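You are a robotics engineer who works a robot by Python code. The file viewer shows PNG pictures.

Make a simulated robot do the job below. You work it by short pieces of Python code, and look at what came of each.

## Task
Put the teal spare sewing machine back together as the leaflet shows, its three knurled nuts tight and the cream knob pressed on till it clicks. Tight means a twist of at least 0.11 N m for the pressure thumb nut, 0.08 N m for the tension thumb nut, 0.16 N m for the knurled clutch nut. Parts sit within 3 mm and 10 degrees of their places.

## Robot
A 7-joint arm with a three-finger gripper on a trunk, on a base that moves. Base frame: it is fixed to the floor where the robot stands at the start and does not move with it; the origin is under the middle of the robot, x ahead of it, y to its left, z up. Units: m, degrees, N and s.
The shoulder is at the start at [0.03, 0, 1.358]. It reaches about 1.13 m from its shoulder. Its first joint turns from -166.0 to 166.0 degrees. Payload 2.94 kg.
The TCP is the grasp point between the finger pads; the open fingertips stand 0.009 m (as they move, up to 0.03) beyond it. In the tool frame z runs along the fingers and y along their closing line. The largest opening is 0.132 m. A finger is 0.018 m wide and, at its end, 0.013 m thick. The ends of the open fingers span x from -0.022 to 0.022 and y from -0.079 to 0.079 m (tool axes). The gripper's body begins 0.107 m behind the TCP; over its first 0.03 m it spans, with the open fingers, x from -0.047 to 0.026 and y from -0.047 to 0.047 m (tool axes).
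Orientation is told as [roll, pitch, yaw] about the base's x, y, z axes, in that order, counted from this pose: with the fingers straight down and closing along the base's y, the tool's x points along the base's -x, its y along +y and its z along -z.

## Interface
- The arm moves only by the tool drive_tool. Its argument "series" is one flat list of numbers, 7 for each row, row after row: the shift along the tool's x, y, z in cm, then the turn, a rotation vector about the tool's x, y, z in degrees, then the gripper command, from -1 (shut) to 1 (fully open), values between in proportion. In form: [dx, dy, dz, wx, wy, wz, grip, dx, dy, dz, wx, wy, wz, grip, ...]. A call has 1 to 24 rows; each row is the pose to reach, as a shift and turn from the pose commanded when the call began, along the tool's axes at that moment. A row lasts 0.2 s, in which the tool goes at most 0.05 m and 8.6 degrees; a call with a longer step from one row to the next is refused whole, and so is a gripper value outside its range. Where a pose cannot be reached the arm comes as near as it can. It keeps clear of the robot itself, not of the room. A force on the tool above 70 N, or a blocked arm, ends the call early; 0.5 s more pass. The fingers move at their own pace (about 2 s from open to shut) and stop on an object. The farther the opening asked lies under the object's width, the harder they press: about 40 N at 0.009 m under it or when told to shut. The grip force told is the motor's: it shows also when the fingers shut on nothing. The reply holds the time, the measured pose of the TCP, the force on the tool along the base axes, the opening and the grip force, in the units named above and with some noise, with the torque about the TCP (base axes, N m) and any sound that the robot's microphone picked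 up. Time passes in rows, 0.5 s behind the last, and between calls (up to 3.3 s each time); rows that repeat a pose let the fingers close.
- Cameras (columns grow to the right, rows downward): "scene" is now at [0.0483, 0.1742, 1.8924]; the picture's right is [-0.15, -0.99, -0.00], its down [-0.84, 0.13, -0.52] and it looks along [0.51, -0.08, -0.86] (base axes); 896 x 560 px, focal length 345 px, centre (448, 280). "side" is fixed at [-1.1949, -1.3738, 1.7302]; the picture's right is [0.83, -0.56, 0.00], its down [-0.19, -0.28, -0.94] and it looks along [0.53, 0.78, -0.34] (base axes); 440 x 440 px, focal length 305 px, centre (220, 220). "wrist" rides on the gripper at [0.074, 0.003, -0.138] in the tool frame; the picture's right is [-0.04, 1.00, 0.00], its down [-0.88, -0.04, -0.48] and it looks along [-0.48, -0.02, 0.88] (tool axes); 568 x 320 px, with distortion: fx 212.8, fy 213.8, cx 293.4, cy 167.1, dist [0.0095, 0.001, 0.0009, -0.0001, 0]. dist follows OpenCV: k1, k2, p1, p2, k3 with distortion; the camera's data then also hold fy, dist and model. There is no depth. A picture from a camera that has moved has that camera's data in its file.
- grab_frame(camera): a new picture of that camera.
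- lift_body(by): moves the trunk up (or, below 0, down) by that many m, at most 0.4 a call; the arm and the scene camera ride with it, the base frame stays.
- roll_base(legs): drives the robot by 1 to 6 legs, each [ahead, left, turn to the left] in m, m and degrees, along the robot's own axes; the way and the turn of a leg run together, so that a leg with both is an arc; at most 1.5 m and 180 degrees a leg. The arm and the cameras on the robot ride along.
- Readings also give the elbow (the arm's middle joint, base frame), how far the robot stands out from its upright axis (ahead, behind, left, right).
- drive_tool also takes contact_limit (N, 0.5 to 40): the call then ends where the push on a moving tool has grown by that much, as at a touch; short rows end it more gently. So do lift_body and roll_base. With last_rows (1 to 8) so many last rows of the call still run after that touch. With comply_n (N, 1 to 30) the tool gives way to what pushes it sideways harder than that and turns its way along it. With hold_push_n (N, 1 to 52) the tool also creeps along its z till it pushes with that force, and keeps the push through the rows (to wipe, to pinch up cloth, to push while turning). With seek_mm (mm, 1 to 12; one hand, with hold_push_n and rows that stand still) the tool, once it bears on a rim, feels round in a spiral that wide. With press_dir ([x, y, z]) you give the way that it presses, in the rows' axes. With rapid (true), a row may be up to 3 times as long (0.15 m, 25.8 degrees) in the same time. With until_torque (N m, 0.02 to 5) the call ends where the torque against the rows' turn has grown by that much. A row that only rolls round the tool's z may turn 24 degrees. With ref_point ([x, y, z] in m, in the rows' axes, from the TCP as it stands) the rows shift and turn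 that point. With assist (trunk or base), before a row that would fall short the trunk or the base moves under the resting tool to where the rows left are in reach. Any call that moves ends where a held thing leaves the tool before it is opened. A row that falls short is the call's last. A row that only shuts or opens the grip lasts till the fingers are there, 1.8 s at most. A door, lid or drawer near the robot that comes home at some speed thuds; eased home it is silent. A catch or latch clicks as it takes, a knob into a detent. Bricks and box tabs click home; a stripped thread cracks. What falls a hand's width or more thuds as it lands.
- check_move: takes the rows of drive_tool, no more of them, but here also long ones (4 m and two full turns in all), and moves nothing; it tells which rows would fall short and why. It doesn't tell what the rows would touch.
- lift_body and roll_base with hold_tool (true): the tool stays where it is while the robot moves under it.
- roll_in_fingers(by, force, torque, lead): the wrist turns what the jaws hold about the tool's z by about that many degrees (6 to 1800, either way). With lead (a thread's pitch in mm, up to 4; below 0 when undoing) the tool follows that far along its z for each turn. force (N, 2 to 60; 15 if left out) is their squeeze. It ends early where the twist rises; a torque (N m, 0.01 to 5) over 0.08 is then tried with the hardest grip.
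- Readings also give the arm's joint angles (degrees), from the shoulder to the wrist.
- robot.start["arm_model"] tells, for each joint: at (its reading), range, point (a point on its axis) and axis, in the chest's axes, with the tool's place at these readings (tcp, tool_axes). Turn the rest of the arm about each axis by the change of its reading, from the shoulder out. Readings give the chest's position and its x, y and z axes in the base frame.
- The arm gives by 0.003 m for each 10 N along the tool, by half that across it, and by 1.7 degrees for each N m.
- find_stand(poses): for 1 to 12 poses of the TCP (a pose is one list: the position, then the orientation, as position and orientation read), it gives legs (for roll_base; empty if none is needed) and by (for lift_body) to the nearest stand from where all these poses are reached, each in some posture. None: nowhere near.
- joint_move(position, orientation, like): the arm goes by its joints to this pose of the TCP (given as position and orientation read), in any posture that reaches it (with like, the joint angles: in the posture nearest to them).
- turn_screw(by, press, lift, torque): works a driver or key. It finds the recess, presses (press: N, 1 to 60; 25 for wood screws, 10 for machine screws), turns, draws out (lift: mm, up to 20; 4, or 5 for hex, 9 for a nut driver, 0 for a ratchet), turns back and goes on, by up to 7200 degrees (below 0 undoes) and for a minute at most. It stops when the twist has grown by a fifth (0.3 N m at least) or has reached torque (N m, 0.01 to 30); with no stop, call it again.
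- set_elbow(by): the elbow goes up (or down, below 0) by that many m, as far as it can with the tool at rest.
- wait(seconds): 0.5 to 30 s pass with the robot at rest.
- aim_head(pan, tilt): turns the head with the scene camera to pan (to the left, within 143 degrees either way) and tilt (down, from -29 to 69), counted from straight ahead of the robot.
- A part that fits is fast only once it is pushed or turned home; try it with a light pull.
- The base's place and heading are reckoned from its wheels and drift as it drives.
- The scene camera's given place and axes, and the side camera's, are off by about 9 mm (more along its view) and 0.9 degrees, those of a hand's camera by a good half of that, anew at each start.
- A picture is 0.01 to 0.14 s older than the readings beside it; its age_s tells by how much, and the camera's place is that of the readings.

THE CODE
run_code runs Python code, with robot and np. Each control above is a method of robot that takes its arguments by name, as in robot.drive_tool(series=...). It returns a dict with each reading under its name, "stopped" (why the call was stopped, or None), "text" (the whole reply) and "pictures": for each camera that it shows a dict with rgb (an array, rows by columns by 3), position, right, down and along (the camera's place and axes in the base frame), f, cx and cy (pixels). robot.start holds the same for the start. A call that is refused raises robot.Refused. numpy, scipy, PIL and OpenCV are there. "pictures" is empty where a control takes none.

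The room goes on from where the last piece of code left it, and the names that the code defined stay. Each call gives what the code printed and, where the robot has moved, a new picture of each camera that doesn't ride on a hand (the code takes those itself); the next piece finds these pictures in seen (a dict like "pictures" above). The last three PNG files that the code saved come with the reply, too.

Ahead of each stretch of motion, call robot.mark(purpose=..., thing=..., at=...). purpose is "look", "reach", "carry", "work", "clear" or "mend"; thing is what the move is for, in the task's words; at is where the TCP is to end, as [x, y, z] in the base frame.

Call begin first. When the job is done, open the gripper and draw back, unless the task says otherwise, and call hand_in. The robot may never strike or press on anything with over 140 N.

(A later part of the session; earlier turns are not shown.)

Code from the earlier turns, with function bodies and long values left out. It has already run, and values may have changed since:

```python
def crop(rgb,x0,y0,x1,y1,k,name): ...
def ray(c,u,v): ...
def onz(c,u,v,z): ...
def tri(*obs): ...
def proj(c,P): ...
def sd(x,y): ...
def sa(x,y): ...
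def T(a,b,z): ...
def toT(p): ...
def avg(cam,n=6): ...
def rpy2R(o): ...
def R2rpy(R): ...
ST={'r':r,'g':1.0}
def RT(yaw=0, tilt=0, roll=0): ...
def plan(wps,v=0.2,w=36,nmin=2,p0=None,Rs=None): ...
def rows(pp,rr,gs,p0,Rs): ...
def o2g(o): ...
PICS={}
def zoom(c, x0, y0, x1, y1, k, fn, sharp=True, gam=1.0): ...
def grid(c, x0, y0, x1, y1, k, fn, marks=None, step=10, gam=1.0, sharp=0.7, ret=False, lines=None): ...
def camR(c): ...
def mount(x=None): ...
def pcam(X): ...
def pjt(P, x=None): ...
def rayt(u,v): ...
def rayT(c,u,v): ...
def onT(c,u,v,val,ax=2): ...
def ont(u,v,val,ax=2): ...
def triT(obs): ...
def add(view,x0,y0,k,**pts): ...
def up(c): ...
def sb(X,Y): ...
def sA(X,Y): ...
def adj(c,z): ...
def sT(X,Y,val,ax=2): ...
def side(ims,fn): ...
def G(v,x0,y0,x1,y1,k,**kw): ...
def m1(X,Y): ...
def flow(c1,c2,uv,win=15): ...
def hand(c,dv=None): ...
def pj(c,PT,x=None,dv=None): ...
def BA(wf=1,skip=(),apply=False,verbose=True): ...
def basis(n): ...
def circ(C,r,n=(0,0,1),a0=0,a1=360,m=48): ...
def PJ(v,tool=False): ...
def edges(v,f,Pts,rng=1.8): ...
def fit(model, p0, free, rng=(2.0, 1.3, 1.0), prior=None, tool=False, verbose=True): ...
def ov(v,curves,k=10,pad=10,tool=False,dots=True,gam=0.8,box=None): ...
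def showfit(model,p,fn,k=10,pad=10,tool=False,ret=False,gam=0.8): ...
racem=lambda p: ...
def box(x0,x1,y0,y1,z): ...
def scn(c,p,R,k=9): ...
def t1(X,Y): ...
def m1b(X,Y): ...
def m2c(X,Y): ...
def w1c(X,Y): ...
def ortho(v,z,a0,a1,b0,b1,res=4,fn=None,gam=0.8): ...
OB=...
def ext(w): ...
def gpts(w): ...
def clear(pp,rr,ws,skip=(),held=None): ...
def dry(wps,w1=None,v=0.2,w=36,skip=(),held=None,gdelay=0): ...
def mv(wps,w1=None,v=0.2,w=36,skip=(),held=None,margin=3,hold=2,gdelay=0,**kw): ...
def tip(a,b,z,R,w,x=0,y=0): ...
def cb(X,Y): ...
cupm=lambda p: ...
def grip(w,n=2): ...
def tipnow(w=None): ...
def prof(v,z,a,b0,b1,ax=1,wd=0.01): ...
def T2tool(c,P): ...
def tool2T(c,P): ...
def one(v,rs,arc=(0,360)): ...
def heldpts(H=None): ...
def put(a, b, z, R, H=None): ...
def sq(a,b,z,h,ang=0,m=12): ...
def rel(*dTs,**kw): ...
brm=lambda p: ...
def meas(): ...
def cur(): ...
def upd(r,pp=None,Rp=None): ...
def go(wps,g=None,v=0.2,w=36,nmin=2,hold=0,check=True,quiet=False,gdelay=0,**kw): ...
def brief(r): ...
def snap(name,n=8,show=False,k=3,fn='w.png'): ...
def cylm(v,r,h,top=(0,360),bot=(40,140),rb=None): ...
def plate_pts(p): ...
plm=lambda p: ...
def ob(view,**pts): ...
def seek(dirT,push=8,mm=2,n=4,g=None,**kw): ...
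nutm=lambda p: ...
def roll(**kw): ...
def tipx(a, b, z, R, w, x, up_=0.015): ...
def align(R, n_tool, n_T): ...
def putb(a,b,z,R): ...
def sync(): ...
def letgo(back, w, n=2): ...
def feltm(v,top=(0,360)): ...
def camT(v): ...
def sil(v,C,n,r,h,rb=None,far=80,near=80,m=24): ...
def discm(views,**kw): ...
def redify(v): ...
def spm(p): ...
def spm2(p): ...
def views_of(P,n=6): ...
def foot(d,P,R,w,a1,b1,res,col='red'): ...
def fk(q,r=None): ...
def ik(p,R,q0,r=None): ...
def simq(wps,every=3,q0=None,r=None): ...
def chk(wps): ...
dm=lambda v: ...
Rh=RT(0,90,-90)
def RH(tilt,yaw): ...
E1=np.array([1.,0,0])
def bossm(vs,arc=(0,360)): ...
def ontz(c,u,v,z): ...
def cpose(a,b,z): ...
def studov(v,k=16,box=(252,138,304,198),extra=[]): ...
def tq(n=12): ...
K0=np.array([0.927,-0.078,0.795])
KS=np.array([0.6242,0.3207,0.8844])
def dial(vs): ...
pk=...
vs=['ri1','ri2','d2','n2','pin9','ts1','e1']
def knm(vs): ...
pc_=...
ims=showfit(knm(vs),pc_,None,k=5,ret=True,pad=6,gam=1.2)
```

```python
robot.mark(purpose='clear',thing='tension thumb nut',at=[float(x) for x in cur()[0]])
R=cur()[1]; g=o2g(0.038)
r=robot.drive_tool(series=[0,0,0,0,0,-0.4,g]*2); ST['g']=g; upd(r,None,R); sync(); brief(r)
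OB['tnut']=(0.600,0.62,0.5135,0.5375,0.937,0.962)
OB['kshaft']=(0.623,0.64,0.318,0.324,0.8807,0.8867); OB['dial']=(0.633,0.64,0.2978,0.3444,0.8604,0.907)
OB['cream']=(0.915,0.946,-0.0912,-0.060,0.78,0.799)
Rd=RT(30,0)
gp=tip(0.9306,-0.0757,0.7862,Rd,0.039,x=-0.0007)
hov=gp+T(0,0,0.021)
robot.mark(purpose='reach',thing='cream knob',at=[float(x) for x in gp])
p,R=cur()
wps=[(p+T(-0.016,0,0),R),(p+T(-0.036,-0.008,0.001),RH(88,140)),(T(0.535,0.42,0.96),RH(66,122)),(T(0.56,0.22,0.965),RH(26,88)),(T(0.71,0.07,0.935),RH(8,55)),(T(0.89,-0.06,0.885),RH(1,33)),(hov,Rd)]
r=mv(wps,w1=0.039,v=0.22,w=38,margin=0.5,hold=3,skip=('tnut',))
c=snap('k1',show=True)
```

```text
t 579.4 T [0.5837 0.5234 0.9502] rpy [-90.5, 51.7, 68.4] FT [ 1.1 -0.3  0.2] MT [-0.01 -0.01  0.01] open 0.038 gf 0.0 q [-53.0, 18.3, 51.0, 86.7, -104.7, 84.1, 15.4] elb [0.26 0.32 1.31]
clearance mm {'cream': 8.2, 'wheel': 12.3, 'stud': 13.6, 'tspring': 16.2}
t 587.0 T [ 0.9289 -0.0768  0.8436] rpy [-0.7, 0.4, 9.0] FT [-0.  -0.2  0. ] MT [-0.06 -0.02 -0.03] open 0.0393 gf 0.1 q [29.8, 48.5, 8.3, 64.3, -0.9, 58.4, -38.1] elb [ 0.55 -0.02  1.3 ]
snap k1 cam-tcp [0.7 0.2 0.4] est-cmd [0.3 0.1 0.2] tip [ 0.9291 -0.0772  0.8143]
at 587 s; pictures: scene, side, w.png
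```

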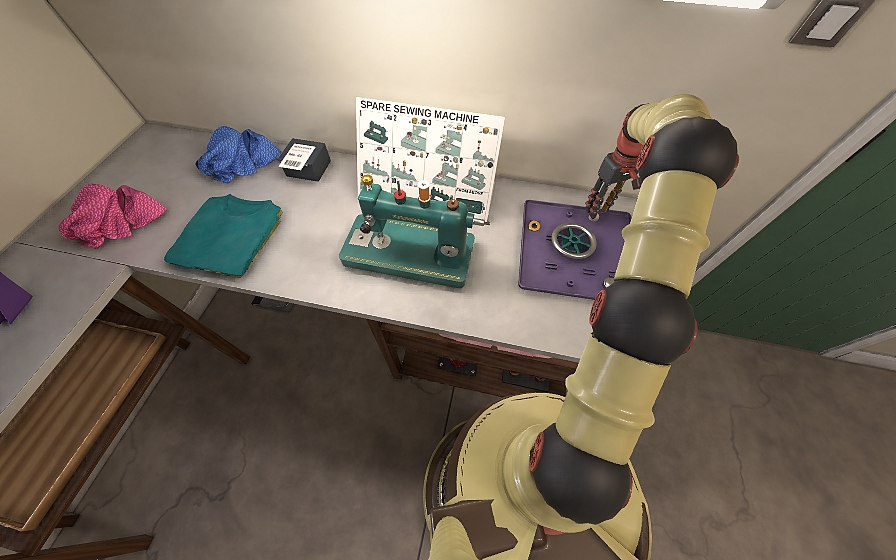

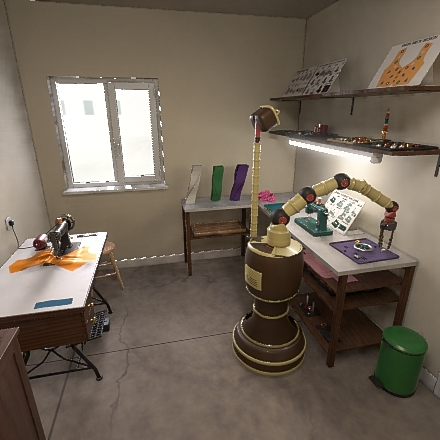

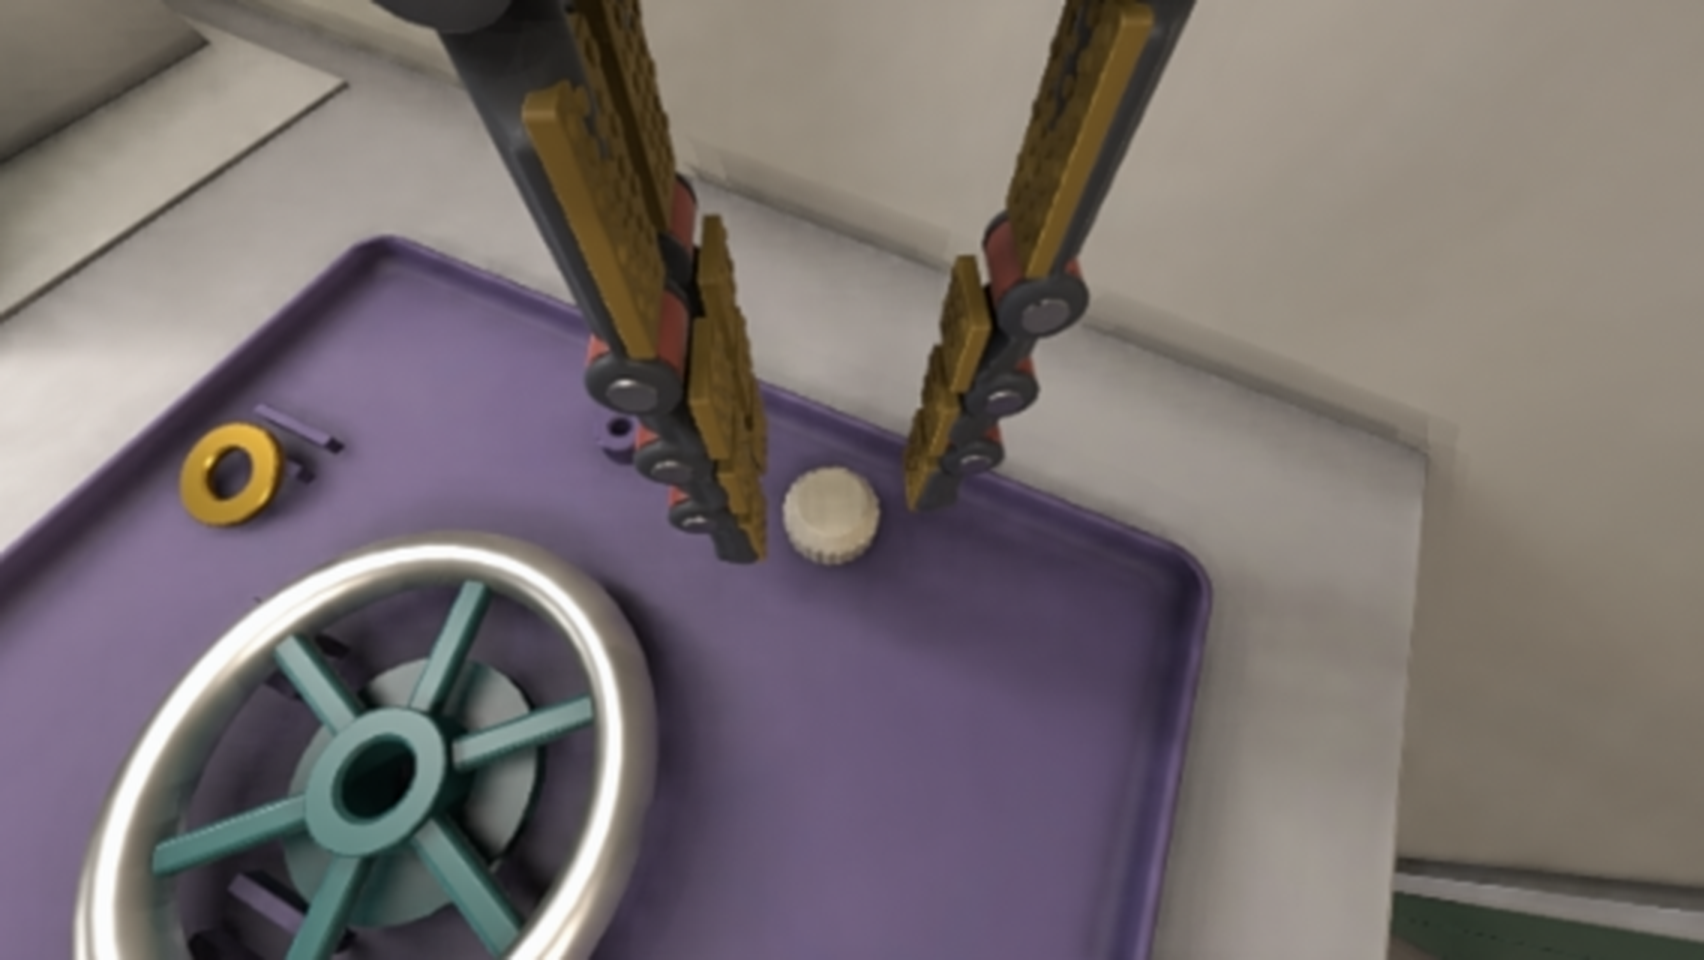

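```python
print(r['stopped'],[l for l in r['text'].split('\n')[-3:]])
def knm1(v): return lambda p: sil(v,np.array([p['a'],p['b'],p['z']-0.005]),[0,0,1],p['ro'],p['h']-0.005,far=75,near=75)
p1=fit(knm1('k1'),dict(pc_),['a','b'],rng=(2.5,1.5,1.0,1.0)); print(T2tool(c,[p1['a'],p1['b'],p1['z']]))
assert abs(p1['a']-0.9306)<0.003 and abs(p1['b']+0.0757)<0.003
gp=tip(p1['a'],p1['b'],0.7862,Rd,0.031,x=-0.0007)
r=go([(gp+T(0,0,0.014),Rd),(gp,Rd)],v=0.022,hold=2,check=False,contact_limit=2.5)
c=snap('k2')
p2=fit(knm1('k2'),dict(p1),['a','b'],rng=(2.5,1.5,1.0,1.0)); print(T2tool(c,[p2['a'],p2['b'],p2['z']]))
side([showfit(knm1('k1'),p1,None,k=12,ret=True,gam=1)[0],showfit(knm1('k2'),p2,None,k=12,ret=True,gam=1)[0]],'a.png')
```

```text
None ['chest position: [0.1563, -0.0325, 1.0594]', 'chest axes: [[1.0, 0.0006, -0.0058], [-0.0006, 1.0, 0.0021], [0.0058, -0.0021, 1.0]]', 'head pan, tilt: [-8.9, 58.6]']
{'a': 0.9308, 'b': -0.0753, 'z': 0.7986, 'rt': 0.0115, 'ro': 0.0155, 'h': 0.0145} rms px 0.32
[-0.0026  0.001   0.0452]
t 589.1 T [ 0.9303 -0.0747  0.8164] rpy [-0.2, 0.4, 8.4] FT [ 0.3 -0.2  0. ] MT [ 0.02  0.02 -0.05] open 0.0393 gf 0.1 q [29.8, 50.3, 9.1, 63.7, -0.4, 56.7, -37.9] elb [ 0.56 -0.02  1.28]
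snap k2 cam-tcp [-0.8  0.   1.9] est-cmd [-0.4  0.5  1.1] tip [ 0.9297 -0.0749  0.7879]
{'a': 0.931, 'b': -0.0748, 'z': 0.7986, 'rt': 0.0115, 'ro': 0.0155, 'h': 0.0145} rms px 0.31
[-0.0011 -0.0006  0.0188]
at 589 s; pictures: scene, side, a.png
```

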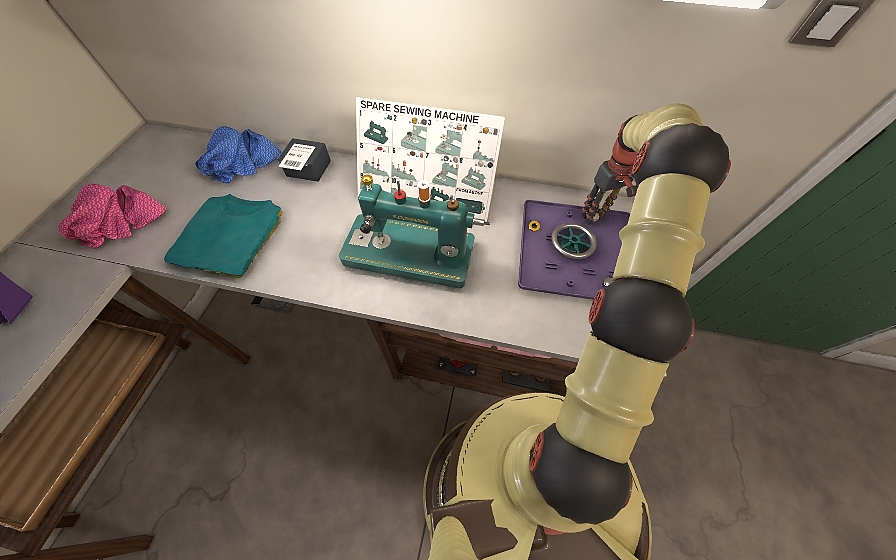

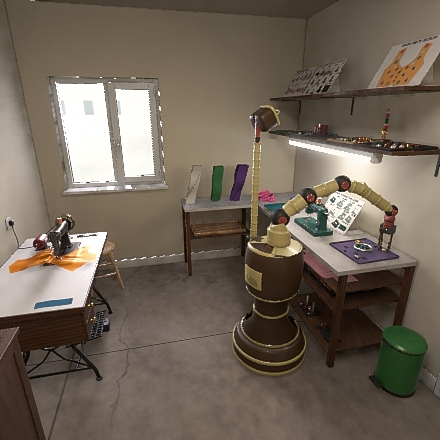

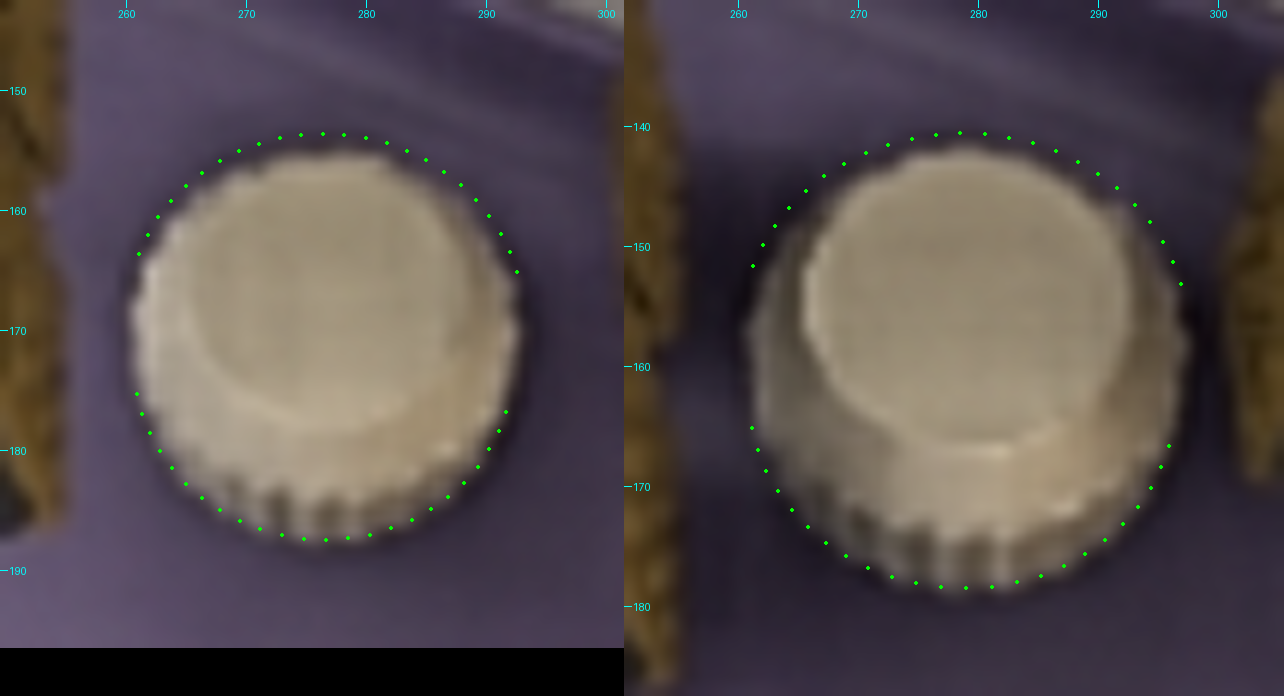

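```python
R=cur()[1]; g=o2g(0.022)
r=robot.drive_tool(series=[0,0,0.15,0,0,0,ST['g']]+[0,0,0.15,0,0,0,g]*4); ST['g']=g; upd(r,None,R); sync(); brief(r)
c=snap('k3')
kt=lambda v:(lambda p:[(v,circ([p['a'],p['b'],p['z']],p['rt'],m=36))])
p3=fit(kt('k3'),dict(p2,rt=0.011),['a','b','rt'],rng=(2,1.3,1.0)); print(T2tool(c,[p3['a'],p3['b'],p3['z']]))
ov('k3',[circ([p3['a'],p3['b'],p3['z']],p3['rt']),circ([p3['a'],p3['b'],p3['z']-0.0147],0.0155)],k=14,pad=14,gam=1).save('a.png')
```

```text
t 590.8 T [ 0.931  -0.0748  0.8155] rpy [-0.1, 0.5, 8.4] FT [-0.4 -0.3 -0.1] MT [-0.02 -0.03 -0.01] open 0.0287 gf 23.4 q [29.8, 50.5, 9.0, 63.5, -0.3, 57.0, -37.9] elb [ 0.56 -0.02  1.28]
snap k3 cam-tcp [-0.5  0.3 -0.6] est-cmd [-0.3  0.1 -0.3] tip [ 0.9305 -0.0749  0.7852]
{'a': 0.9303, 'b': -0.0745, 'z': 0.7986, 'rt': 0.011, 'ro': 0.0155, 'h': 0.0145} rms px 0.22
[0.0001 0.0004 0.0166]
at 591 s; pictures: scene, side, a.png
```

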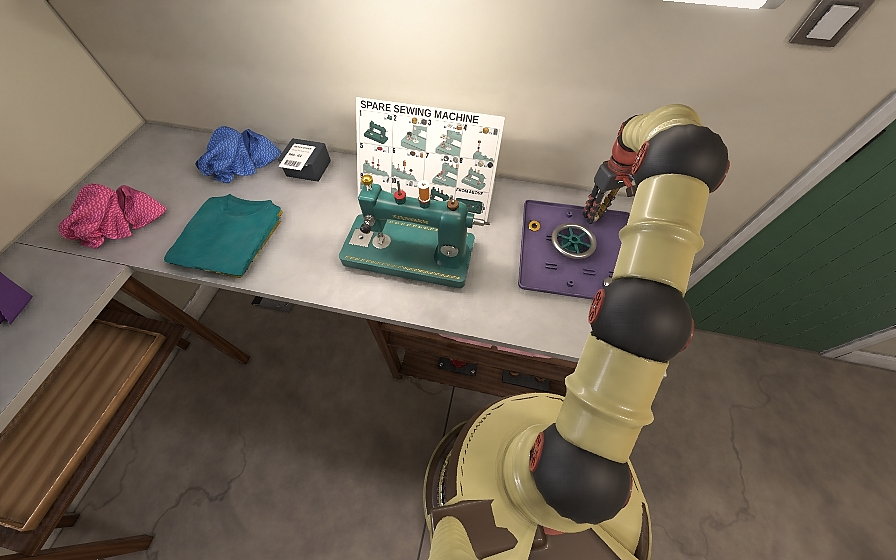

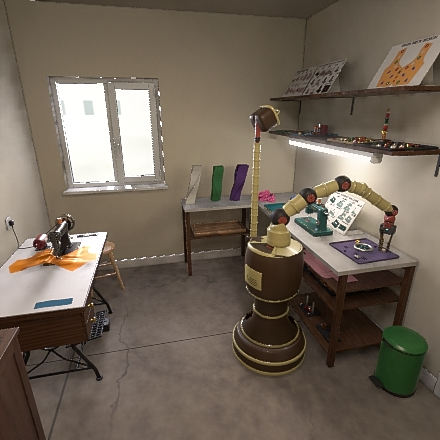

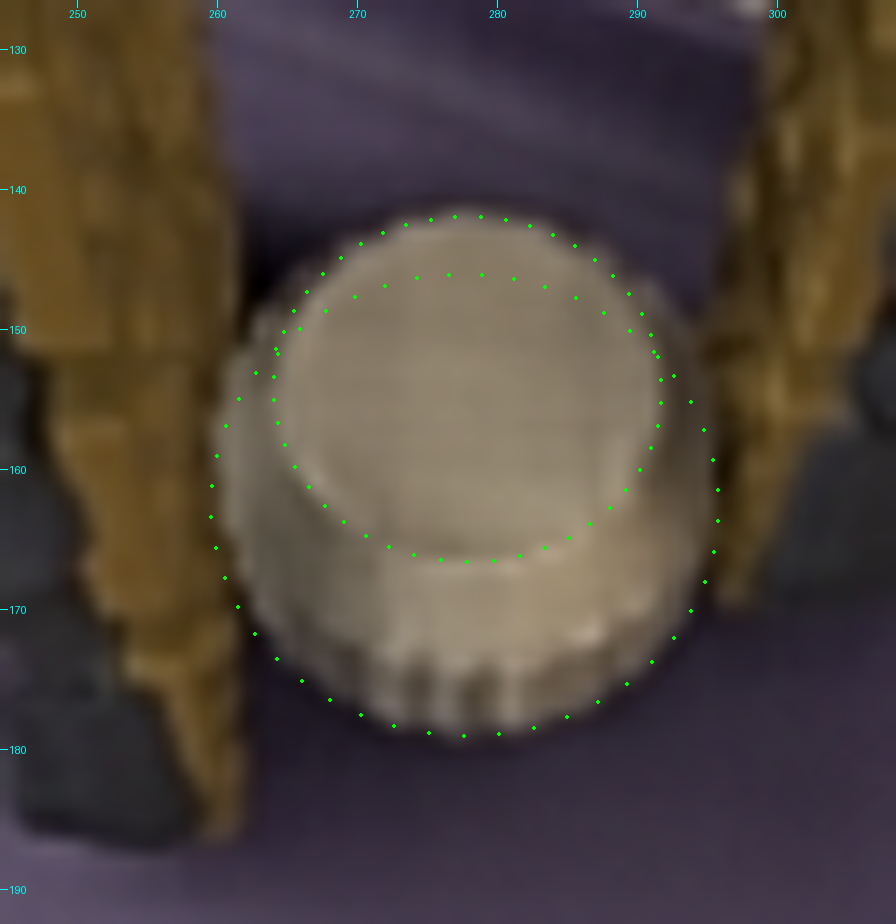

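```python
HELD={'c':ontz(c,*pj(c,np.array([[p3['a'],p3['b'],p3['z']]]))[0],0.0172),'n':np.array([0,0,-1.]),'h':0.015,'r':0.0155}
HELD['b']=HELD['c']-HELD['n']*0.015; print(HELD)
del OB['cream']
robot.mark(purpose='carry',thing='cream knob',at=[float(x) for x in putb(0.632,0.3212,0.8853,Rh)])
pre=putb(0.610,0.3212,0.8853,Rh)
p,R=cur()
wps=[(p+T(-0.003,0,0.04),R),(T(0.78,0.01,0.935),RH(6,45)),(T(0.61,0.14,0.945),RH(28,68)),(T(0.555,0.27,0.915),RH(64,85)),(pre+T(-0.018,-0.006,0.002),RH(88,90)),(pre,Rh)]
Q=simq(wps)
r=mv(wps,held=heldpts(),v=0.2,w=32,hold=3,margin=1)
c=snap('k4',show=True); cT=tool2T(c,HELD['b']); print(cT)
def dialov(v,k=12,box=(242,132,314,212)):
    c=PICS[v]
    cur_=[circ([0.633,0.3212,0.8853],0.0233,E1),circ([0.6238,0.3212,0.8853],0.003,E1,m=12),circ(tool2T(c,HELD['c']),0.011,E1,m=24)]
    return [ov(v,cur_,k=k,box=box),G(v,*box,k,gam=0.8)]
side(dialov('k4'),'a.png')
```

```text
{'c': array([-0.0002,  0.0004,  0.0172]), 'n': array([ 0.,  0., -1.]), 'h': 0.015, 'r': 0.0155, 'b': array([-0.0002,  0.0004,  0.0322])}
0 [ 0.93  -0.075  0.826] [ 30.  51.   9.  63.  -0.  58. -38.] elb [ 0.56 -0.02  1.28] wr [ 0.93 -0.07  1.09]
3 [ 0.885 -0.053  0.9  ] [ 29.  37.  11.  75.   0.  55. -44.] elb [ 0.51 -0.    1.36] wr [ 0.87 -0.05  1.17]
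6 [0.776 0.013 0.935] [ 24.  17.  16.  97.   0.  43. -48.] elb [0.4  0.03 1.44] wr [0.74 0.01 1.2 ]
9 [0.671 0.083 0.943] [ 14.  -3.  22. 119.  -8.  23. -44.] elb [0.28 0.05 1.48] wr [0.59 0.09 1.2 ]
12 [0.601 0.155 0.944] [ -2. -27.  44. 123. -51.  16.   0.] elb [0.18 0.04 1.46] wr [0.46 0.16 1.17]
15 [0.564 0.23  0.929] [-27. -57.  82. 111. -83.  37.  39.] elb [ 0.15 -0.    1.37] wr [0.36 0.24 1.1 ]
18 [0.555 0.284 0.907] [-43. -58. 104.  99. -99.  60.  56.] elb [0.18 0.04 1.31] wr [0.3  0.29 1.  ]
21 [0.566 0.318 0.887] [ -46.  -48.  123.   75. -110.   78.   62.] elb [0.21 0.09 1.23] wr [0.3  0.32 0.89]
22 [0.578 0.321 0.886] [ -44.  -46.  124.   72. -112.   78.   62.] elb [0.21 0.1  1.22] wr [0.31 0.32 0.89]
clearance mm {'table': 14.9, 'kshaft': 16.4, 'wheel': 16.8, 'pillar': 23.0, 'dial': 23.0}
t 598.2 T [0.5778 0.3192 0.8808] rpy [-90.0, 0.5, 68.6] FT [ 0.2  0.1 -0.4] MT [ 0.02  0.03 -0.03] open 0.0291 gf 23.4 q [-44.1, -9.0, 88.5, 89.9, -114.2, 85.7, 80.0] elb [0.26 0.21 1.28]
snap k4 cam-tcp [-3.2  2.1 -0.8] est-cmd [-1.6  1.1 -0.4] tip [0.6062 0.3202 0.8804]
[0.6084 0.3204 0.8801]
at 598 s; pictures: scene, side, w.png, a.png
```

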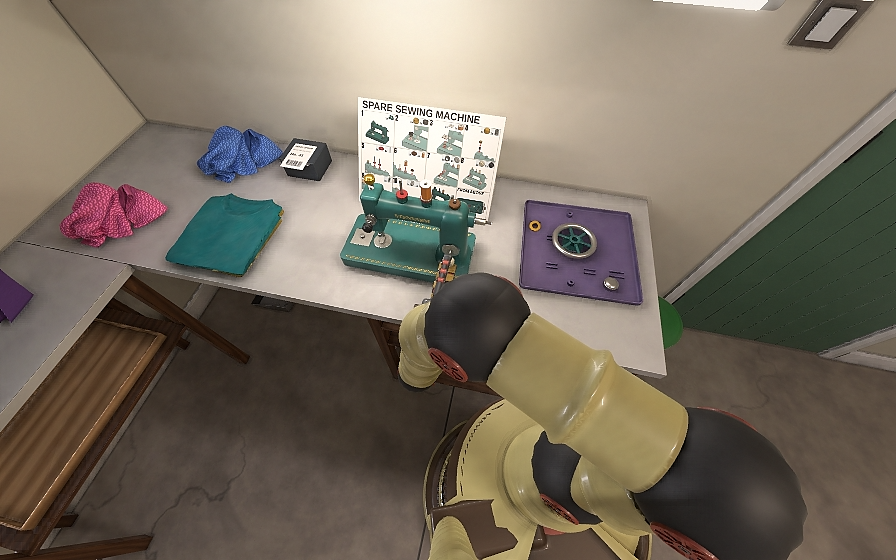

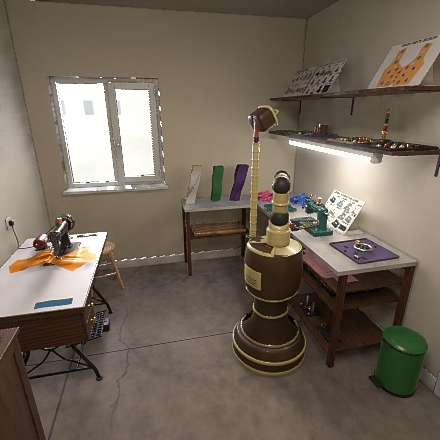

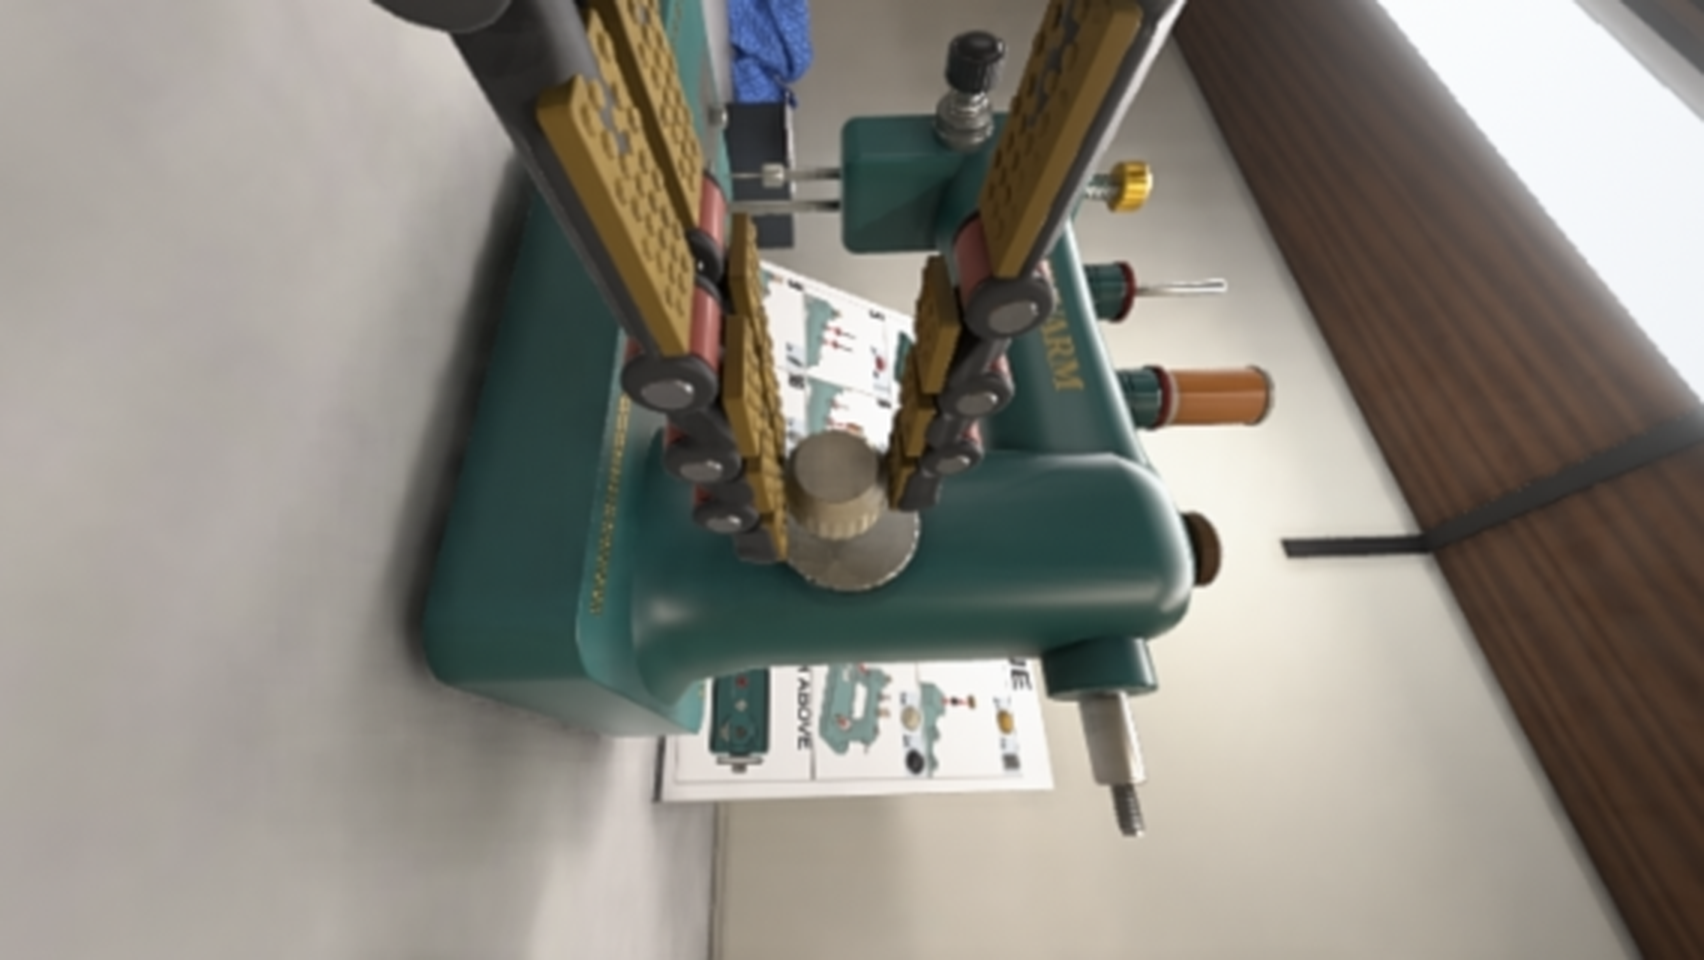

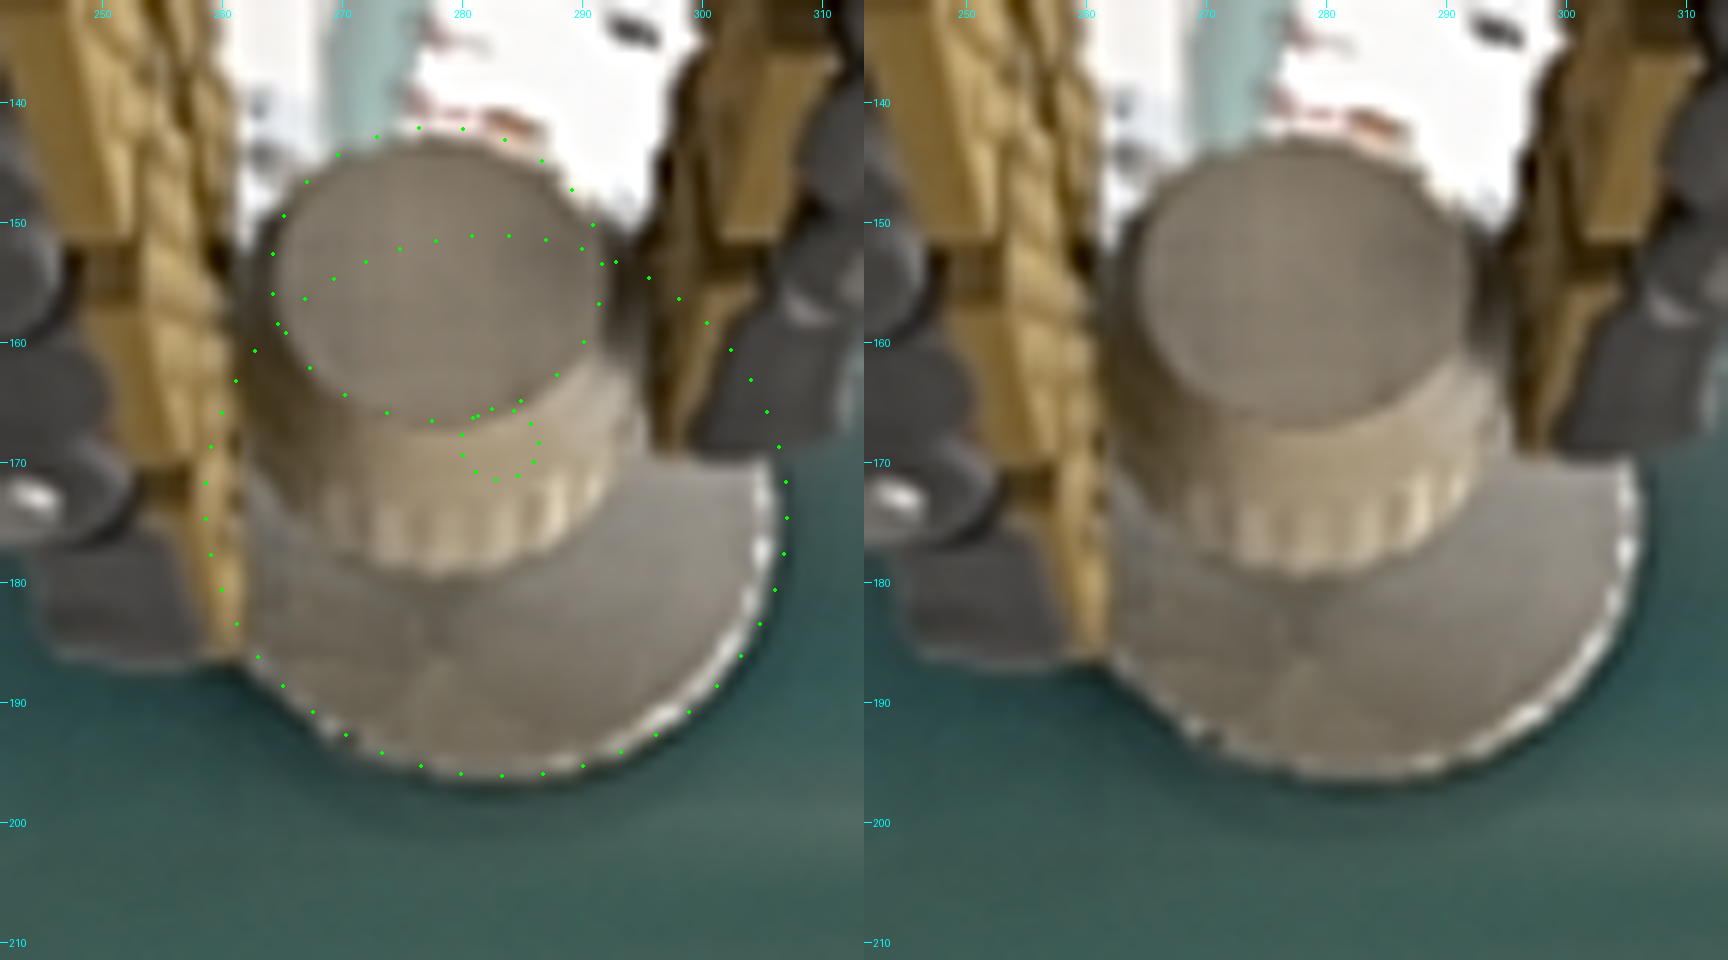

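```python
print(basis(E1))
def arcm(v,C,r,a0,a1):  # angle 0 = toward the camera's side
    pass
def dialm(v,a0=-55,a1=95):
    def m(p):
        t=np.radians(np.linspace(a0,a1,30)); return [(v,np.c_[np.full(30,p['a']),p['b']-p['ro']*np.cos(t),p['z']+p['ro']*np.sin(t)])]
    return m
pk4=fit(dialm('k4'),dict(a=0.633,b=0.3212,z=0.8850,ro=0.0231),['b','z','ro'],rng=(1.5,1.0,1.0),prior={'ro':0.0005})
HELD['c']=ontz(c,277.8,154.9,0.0172); HELD['b']=HELD['c']-HELD['n']*0.015; print(HELD)
tg=putb(0.620,pk4['b'],pk4['z'],Rh)
r=go([(tg-T(0.006,0,0),Rh),(tg,Rh)],v=0.03,hold=3,check=False)
c=snap('k5'); cT=tool2T(c,HELD['b']); print(cT)
pk5=fit(dialm('k5',-40,70),dict(pk4),['b','z'],rng=(2,1.3,1.0))
side([showfit(dialm('k5',-40,70),pk5,None,k=12,ret=True,pad=14)[0],G('k4',300,2,345,58,14,gam=0.7)],'a.png')
```

```text
(array([0., 0., 1.]), array([ 0., -1.,  0.]))
{'a': 0.633, 'b': 0.3206, 'z': 0.8846, 'ro': 0.023} rms px 0.15
{'c': array([0.0007, 0.0005, 0.0172]), 'n': array([ 0.,  0., -1.]), 'h': 0.015, 'r': 0.0155, 'b': array([0.0007, 0.0005, 0.0322])}
t 599.7 T [0.5902 0.3223 0.888 ] rpy [-90.0, 0.5, 68.6] FT [-0.1 -0.1 -0.3] MT [ 0.01  0.01 -0.01] open 0.0291 gf 24.0 q [-42.1, -9.1, 87.7, 89.7, -116.0, 84.9, 79.2] elb [0.27 0.21 1.29]
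snap k5 cam-tcp [-1.9  1.1 -2.4] est-cmd [-0.9  0.6 -1.2] tip [0.6193 0.3229 0.8868]
[0.6215 0.3222 0.8863]
{'a': 0.633, 'b': 0.3211, 'z': 0.8856, 'ro': 0.023} rms px 0.16
at 600 s; pictures: scene, side, a.png
```

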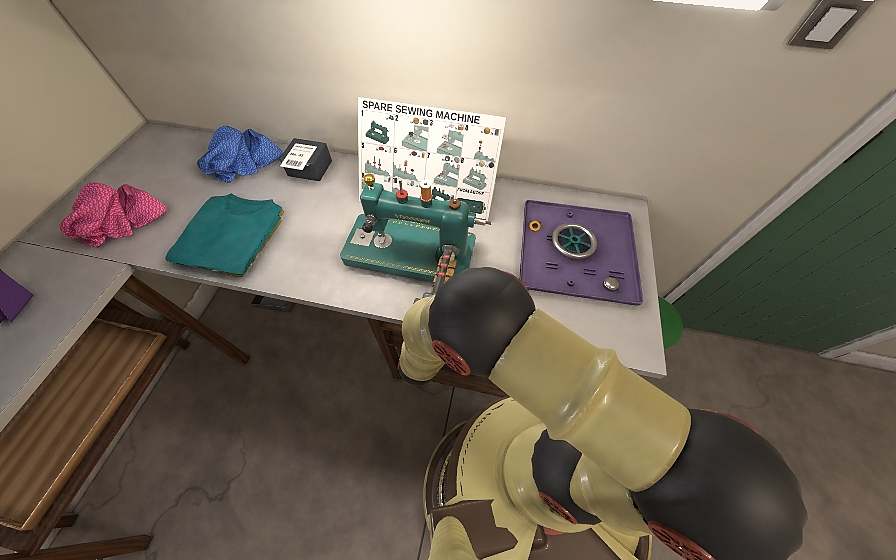

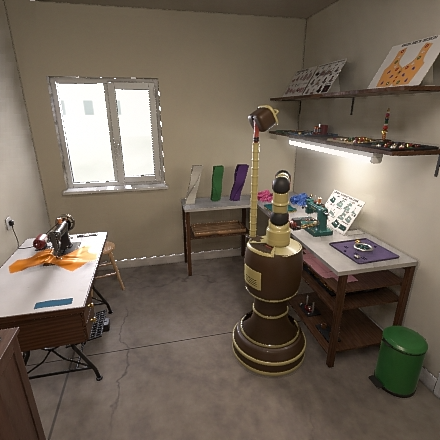

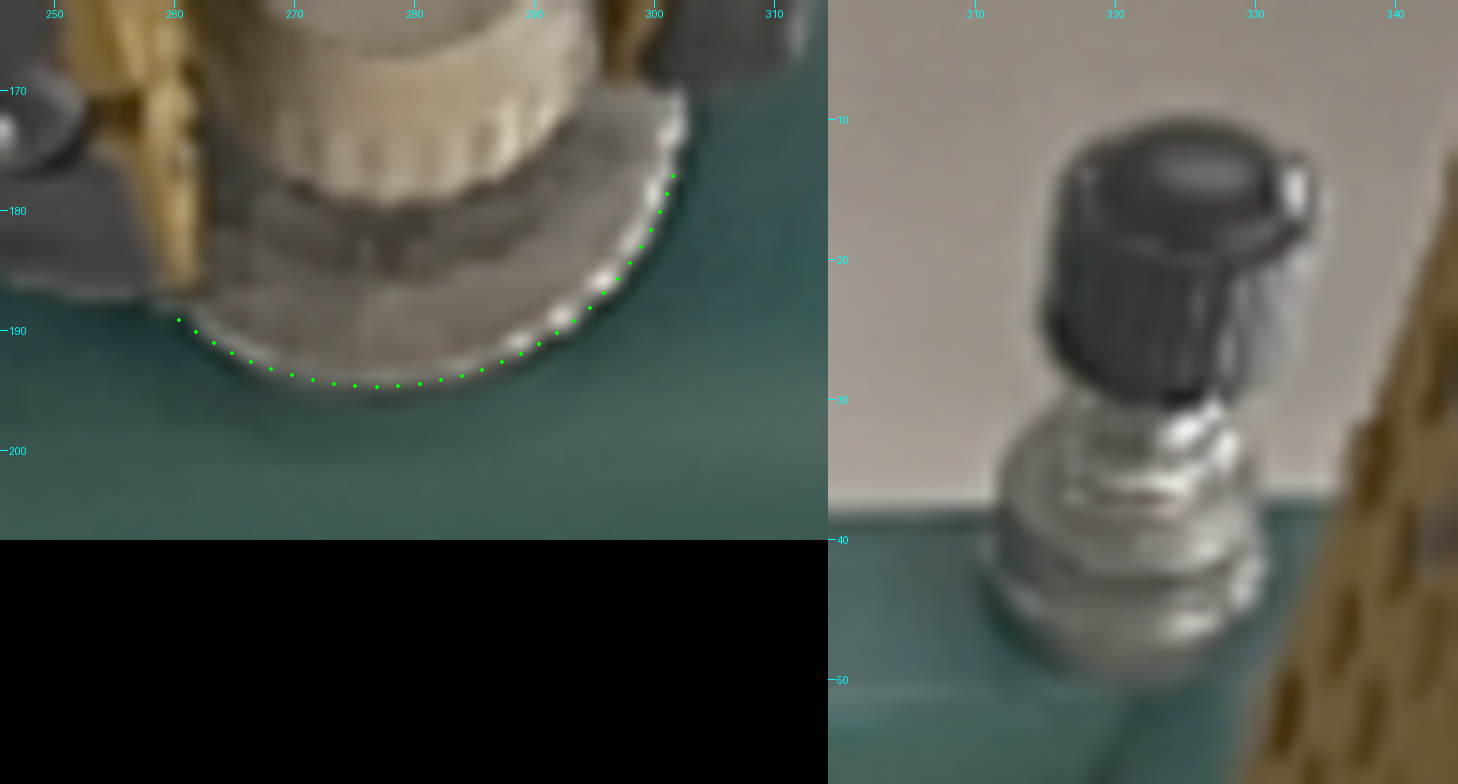

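```python
r=rel((0.001,-0.0013,-0.0007),(0.014,-0.0013,-0.0007),v=0.010,contact_limit=6,hold=2)
c=snap('k6'); cT=tool2T(c,HELD['b']); print(cT,toT(np.array(r['contact_force'])))
pk6=fit(dialm('k6',-35,65),dict(pk5),['b','z'],rng=(2,1.3,1.0))
showfit(dialm('k6',-35,65),pk6,'a.png',k=12,pad=30)
```

```text
t 602.1 T [0.5999 0.3222 0.8849] rpy [-90.1, 0.5, 68.7] FT [-0.8  1.5 -2.3] MT [-0.01 -0.04  0.07] open 0.0291 gf 23.7 q [-40.3, -8.5, 87.6, 89.0, -117.9, 84.5, 79.2] elb [0.27 0.2  1.28]
   >> heard: snap
   >> stopped in row 10: the force on the tool changed by as much as was asked; the commanded pose now lies on the row's line, as far along as the tool got
snap k6 cam-tcp [-0.1  0.3 -1.2] est-cmd [-0.   0.2 -0.6] tip [0.6299 0.3224 0.8842]
[0.6321 0.3217 0.8837] [-0.8039  1.5112 -2.3   ]
{'a': 0.633, 'b': 0.3216, 'z': 0.8841, 'ro': 0.023} rms px 0.13
at 602 s; pictures: scene, side, a.png
```

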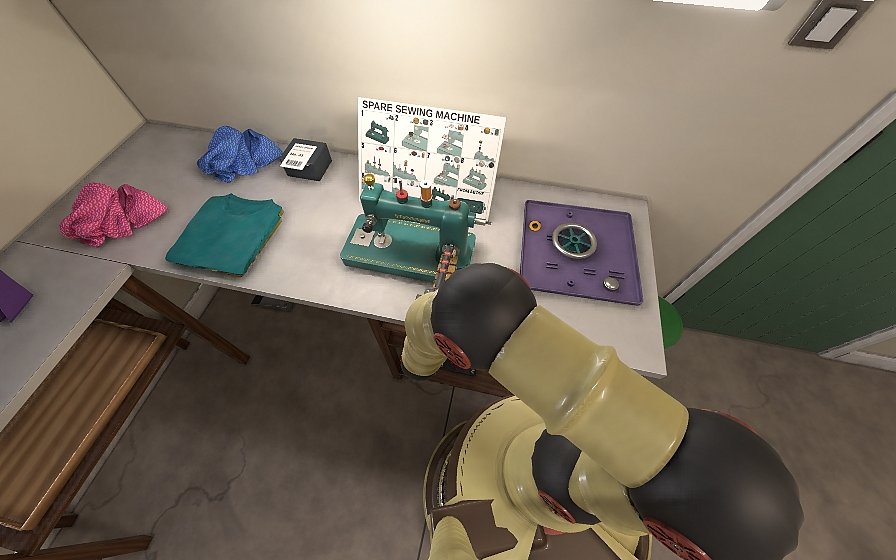

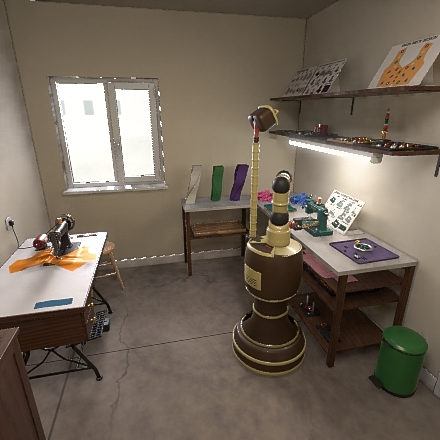

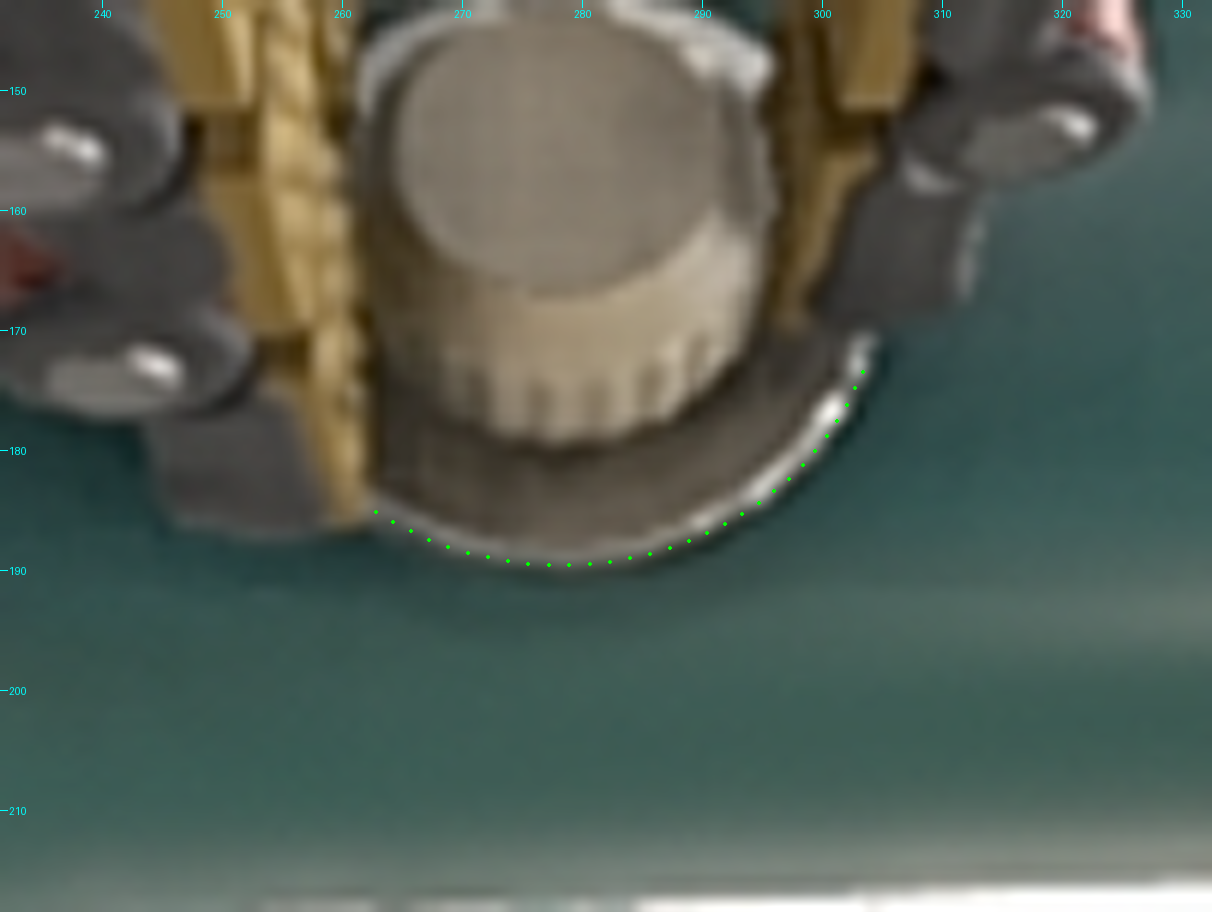

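```python
robot.mark(purpose='work',thing='cream knob',at=[float(x) for x in cur()[0]])
r=rel((-0.005,0.0002,-0.0003),v=0.006,contact_limit=4.5,hold=2)
c=snap('k7'); cT=tool2T(c,HELD['b']); print(cT,toT(np.array(r['contact_force'])))
side([G('k6',240,135,320,200,10),G('k7',240,135,320,200,10)],'a.png')
```

```text
t 603.4 T [0.5999 0.3223 0.8849] rpy [-90.1, 0.5, 68.7] FT [ 1.4 -0.6 -0.8] MT [-0.01 -0.03  0.  ] open 0.0291 gf 23.7 q [-40.3, -8.4, 87.6, 88.9, -117.9, 84.5, 79.2] elb [0.27 0.2  1.28]
   >> stopped in row 4: the force on the tool changed by as much as was asked; the commanded pose now lies on the row's line, as far along as the tool got
snap k7 cam-tcp [-0.   0.3 -1.2] est-cmd [-0.   0.1 -0.6] tip [0.6298 0.3224 0.8842]
[0.6321 0.3218 0.8837] [ 1.4244 -0.6253 -0.8   ]
at 603 s; pictures: scene, side, a.png
```

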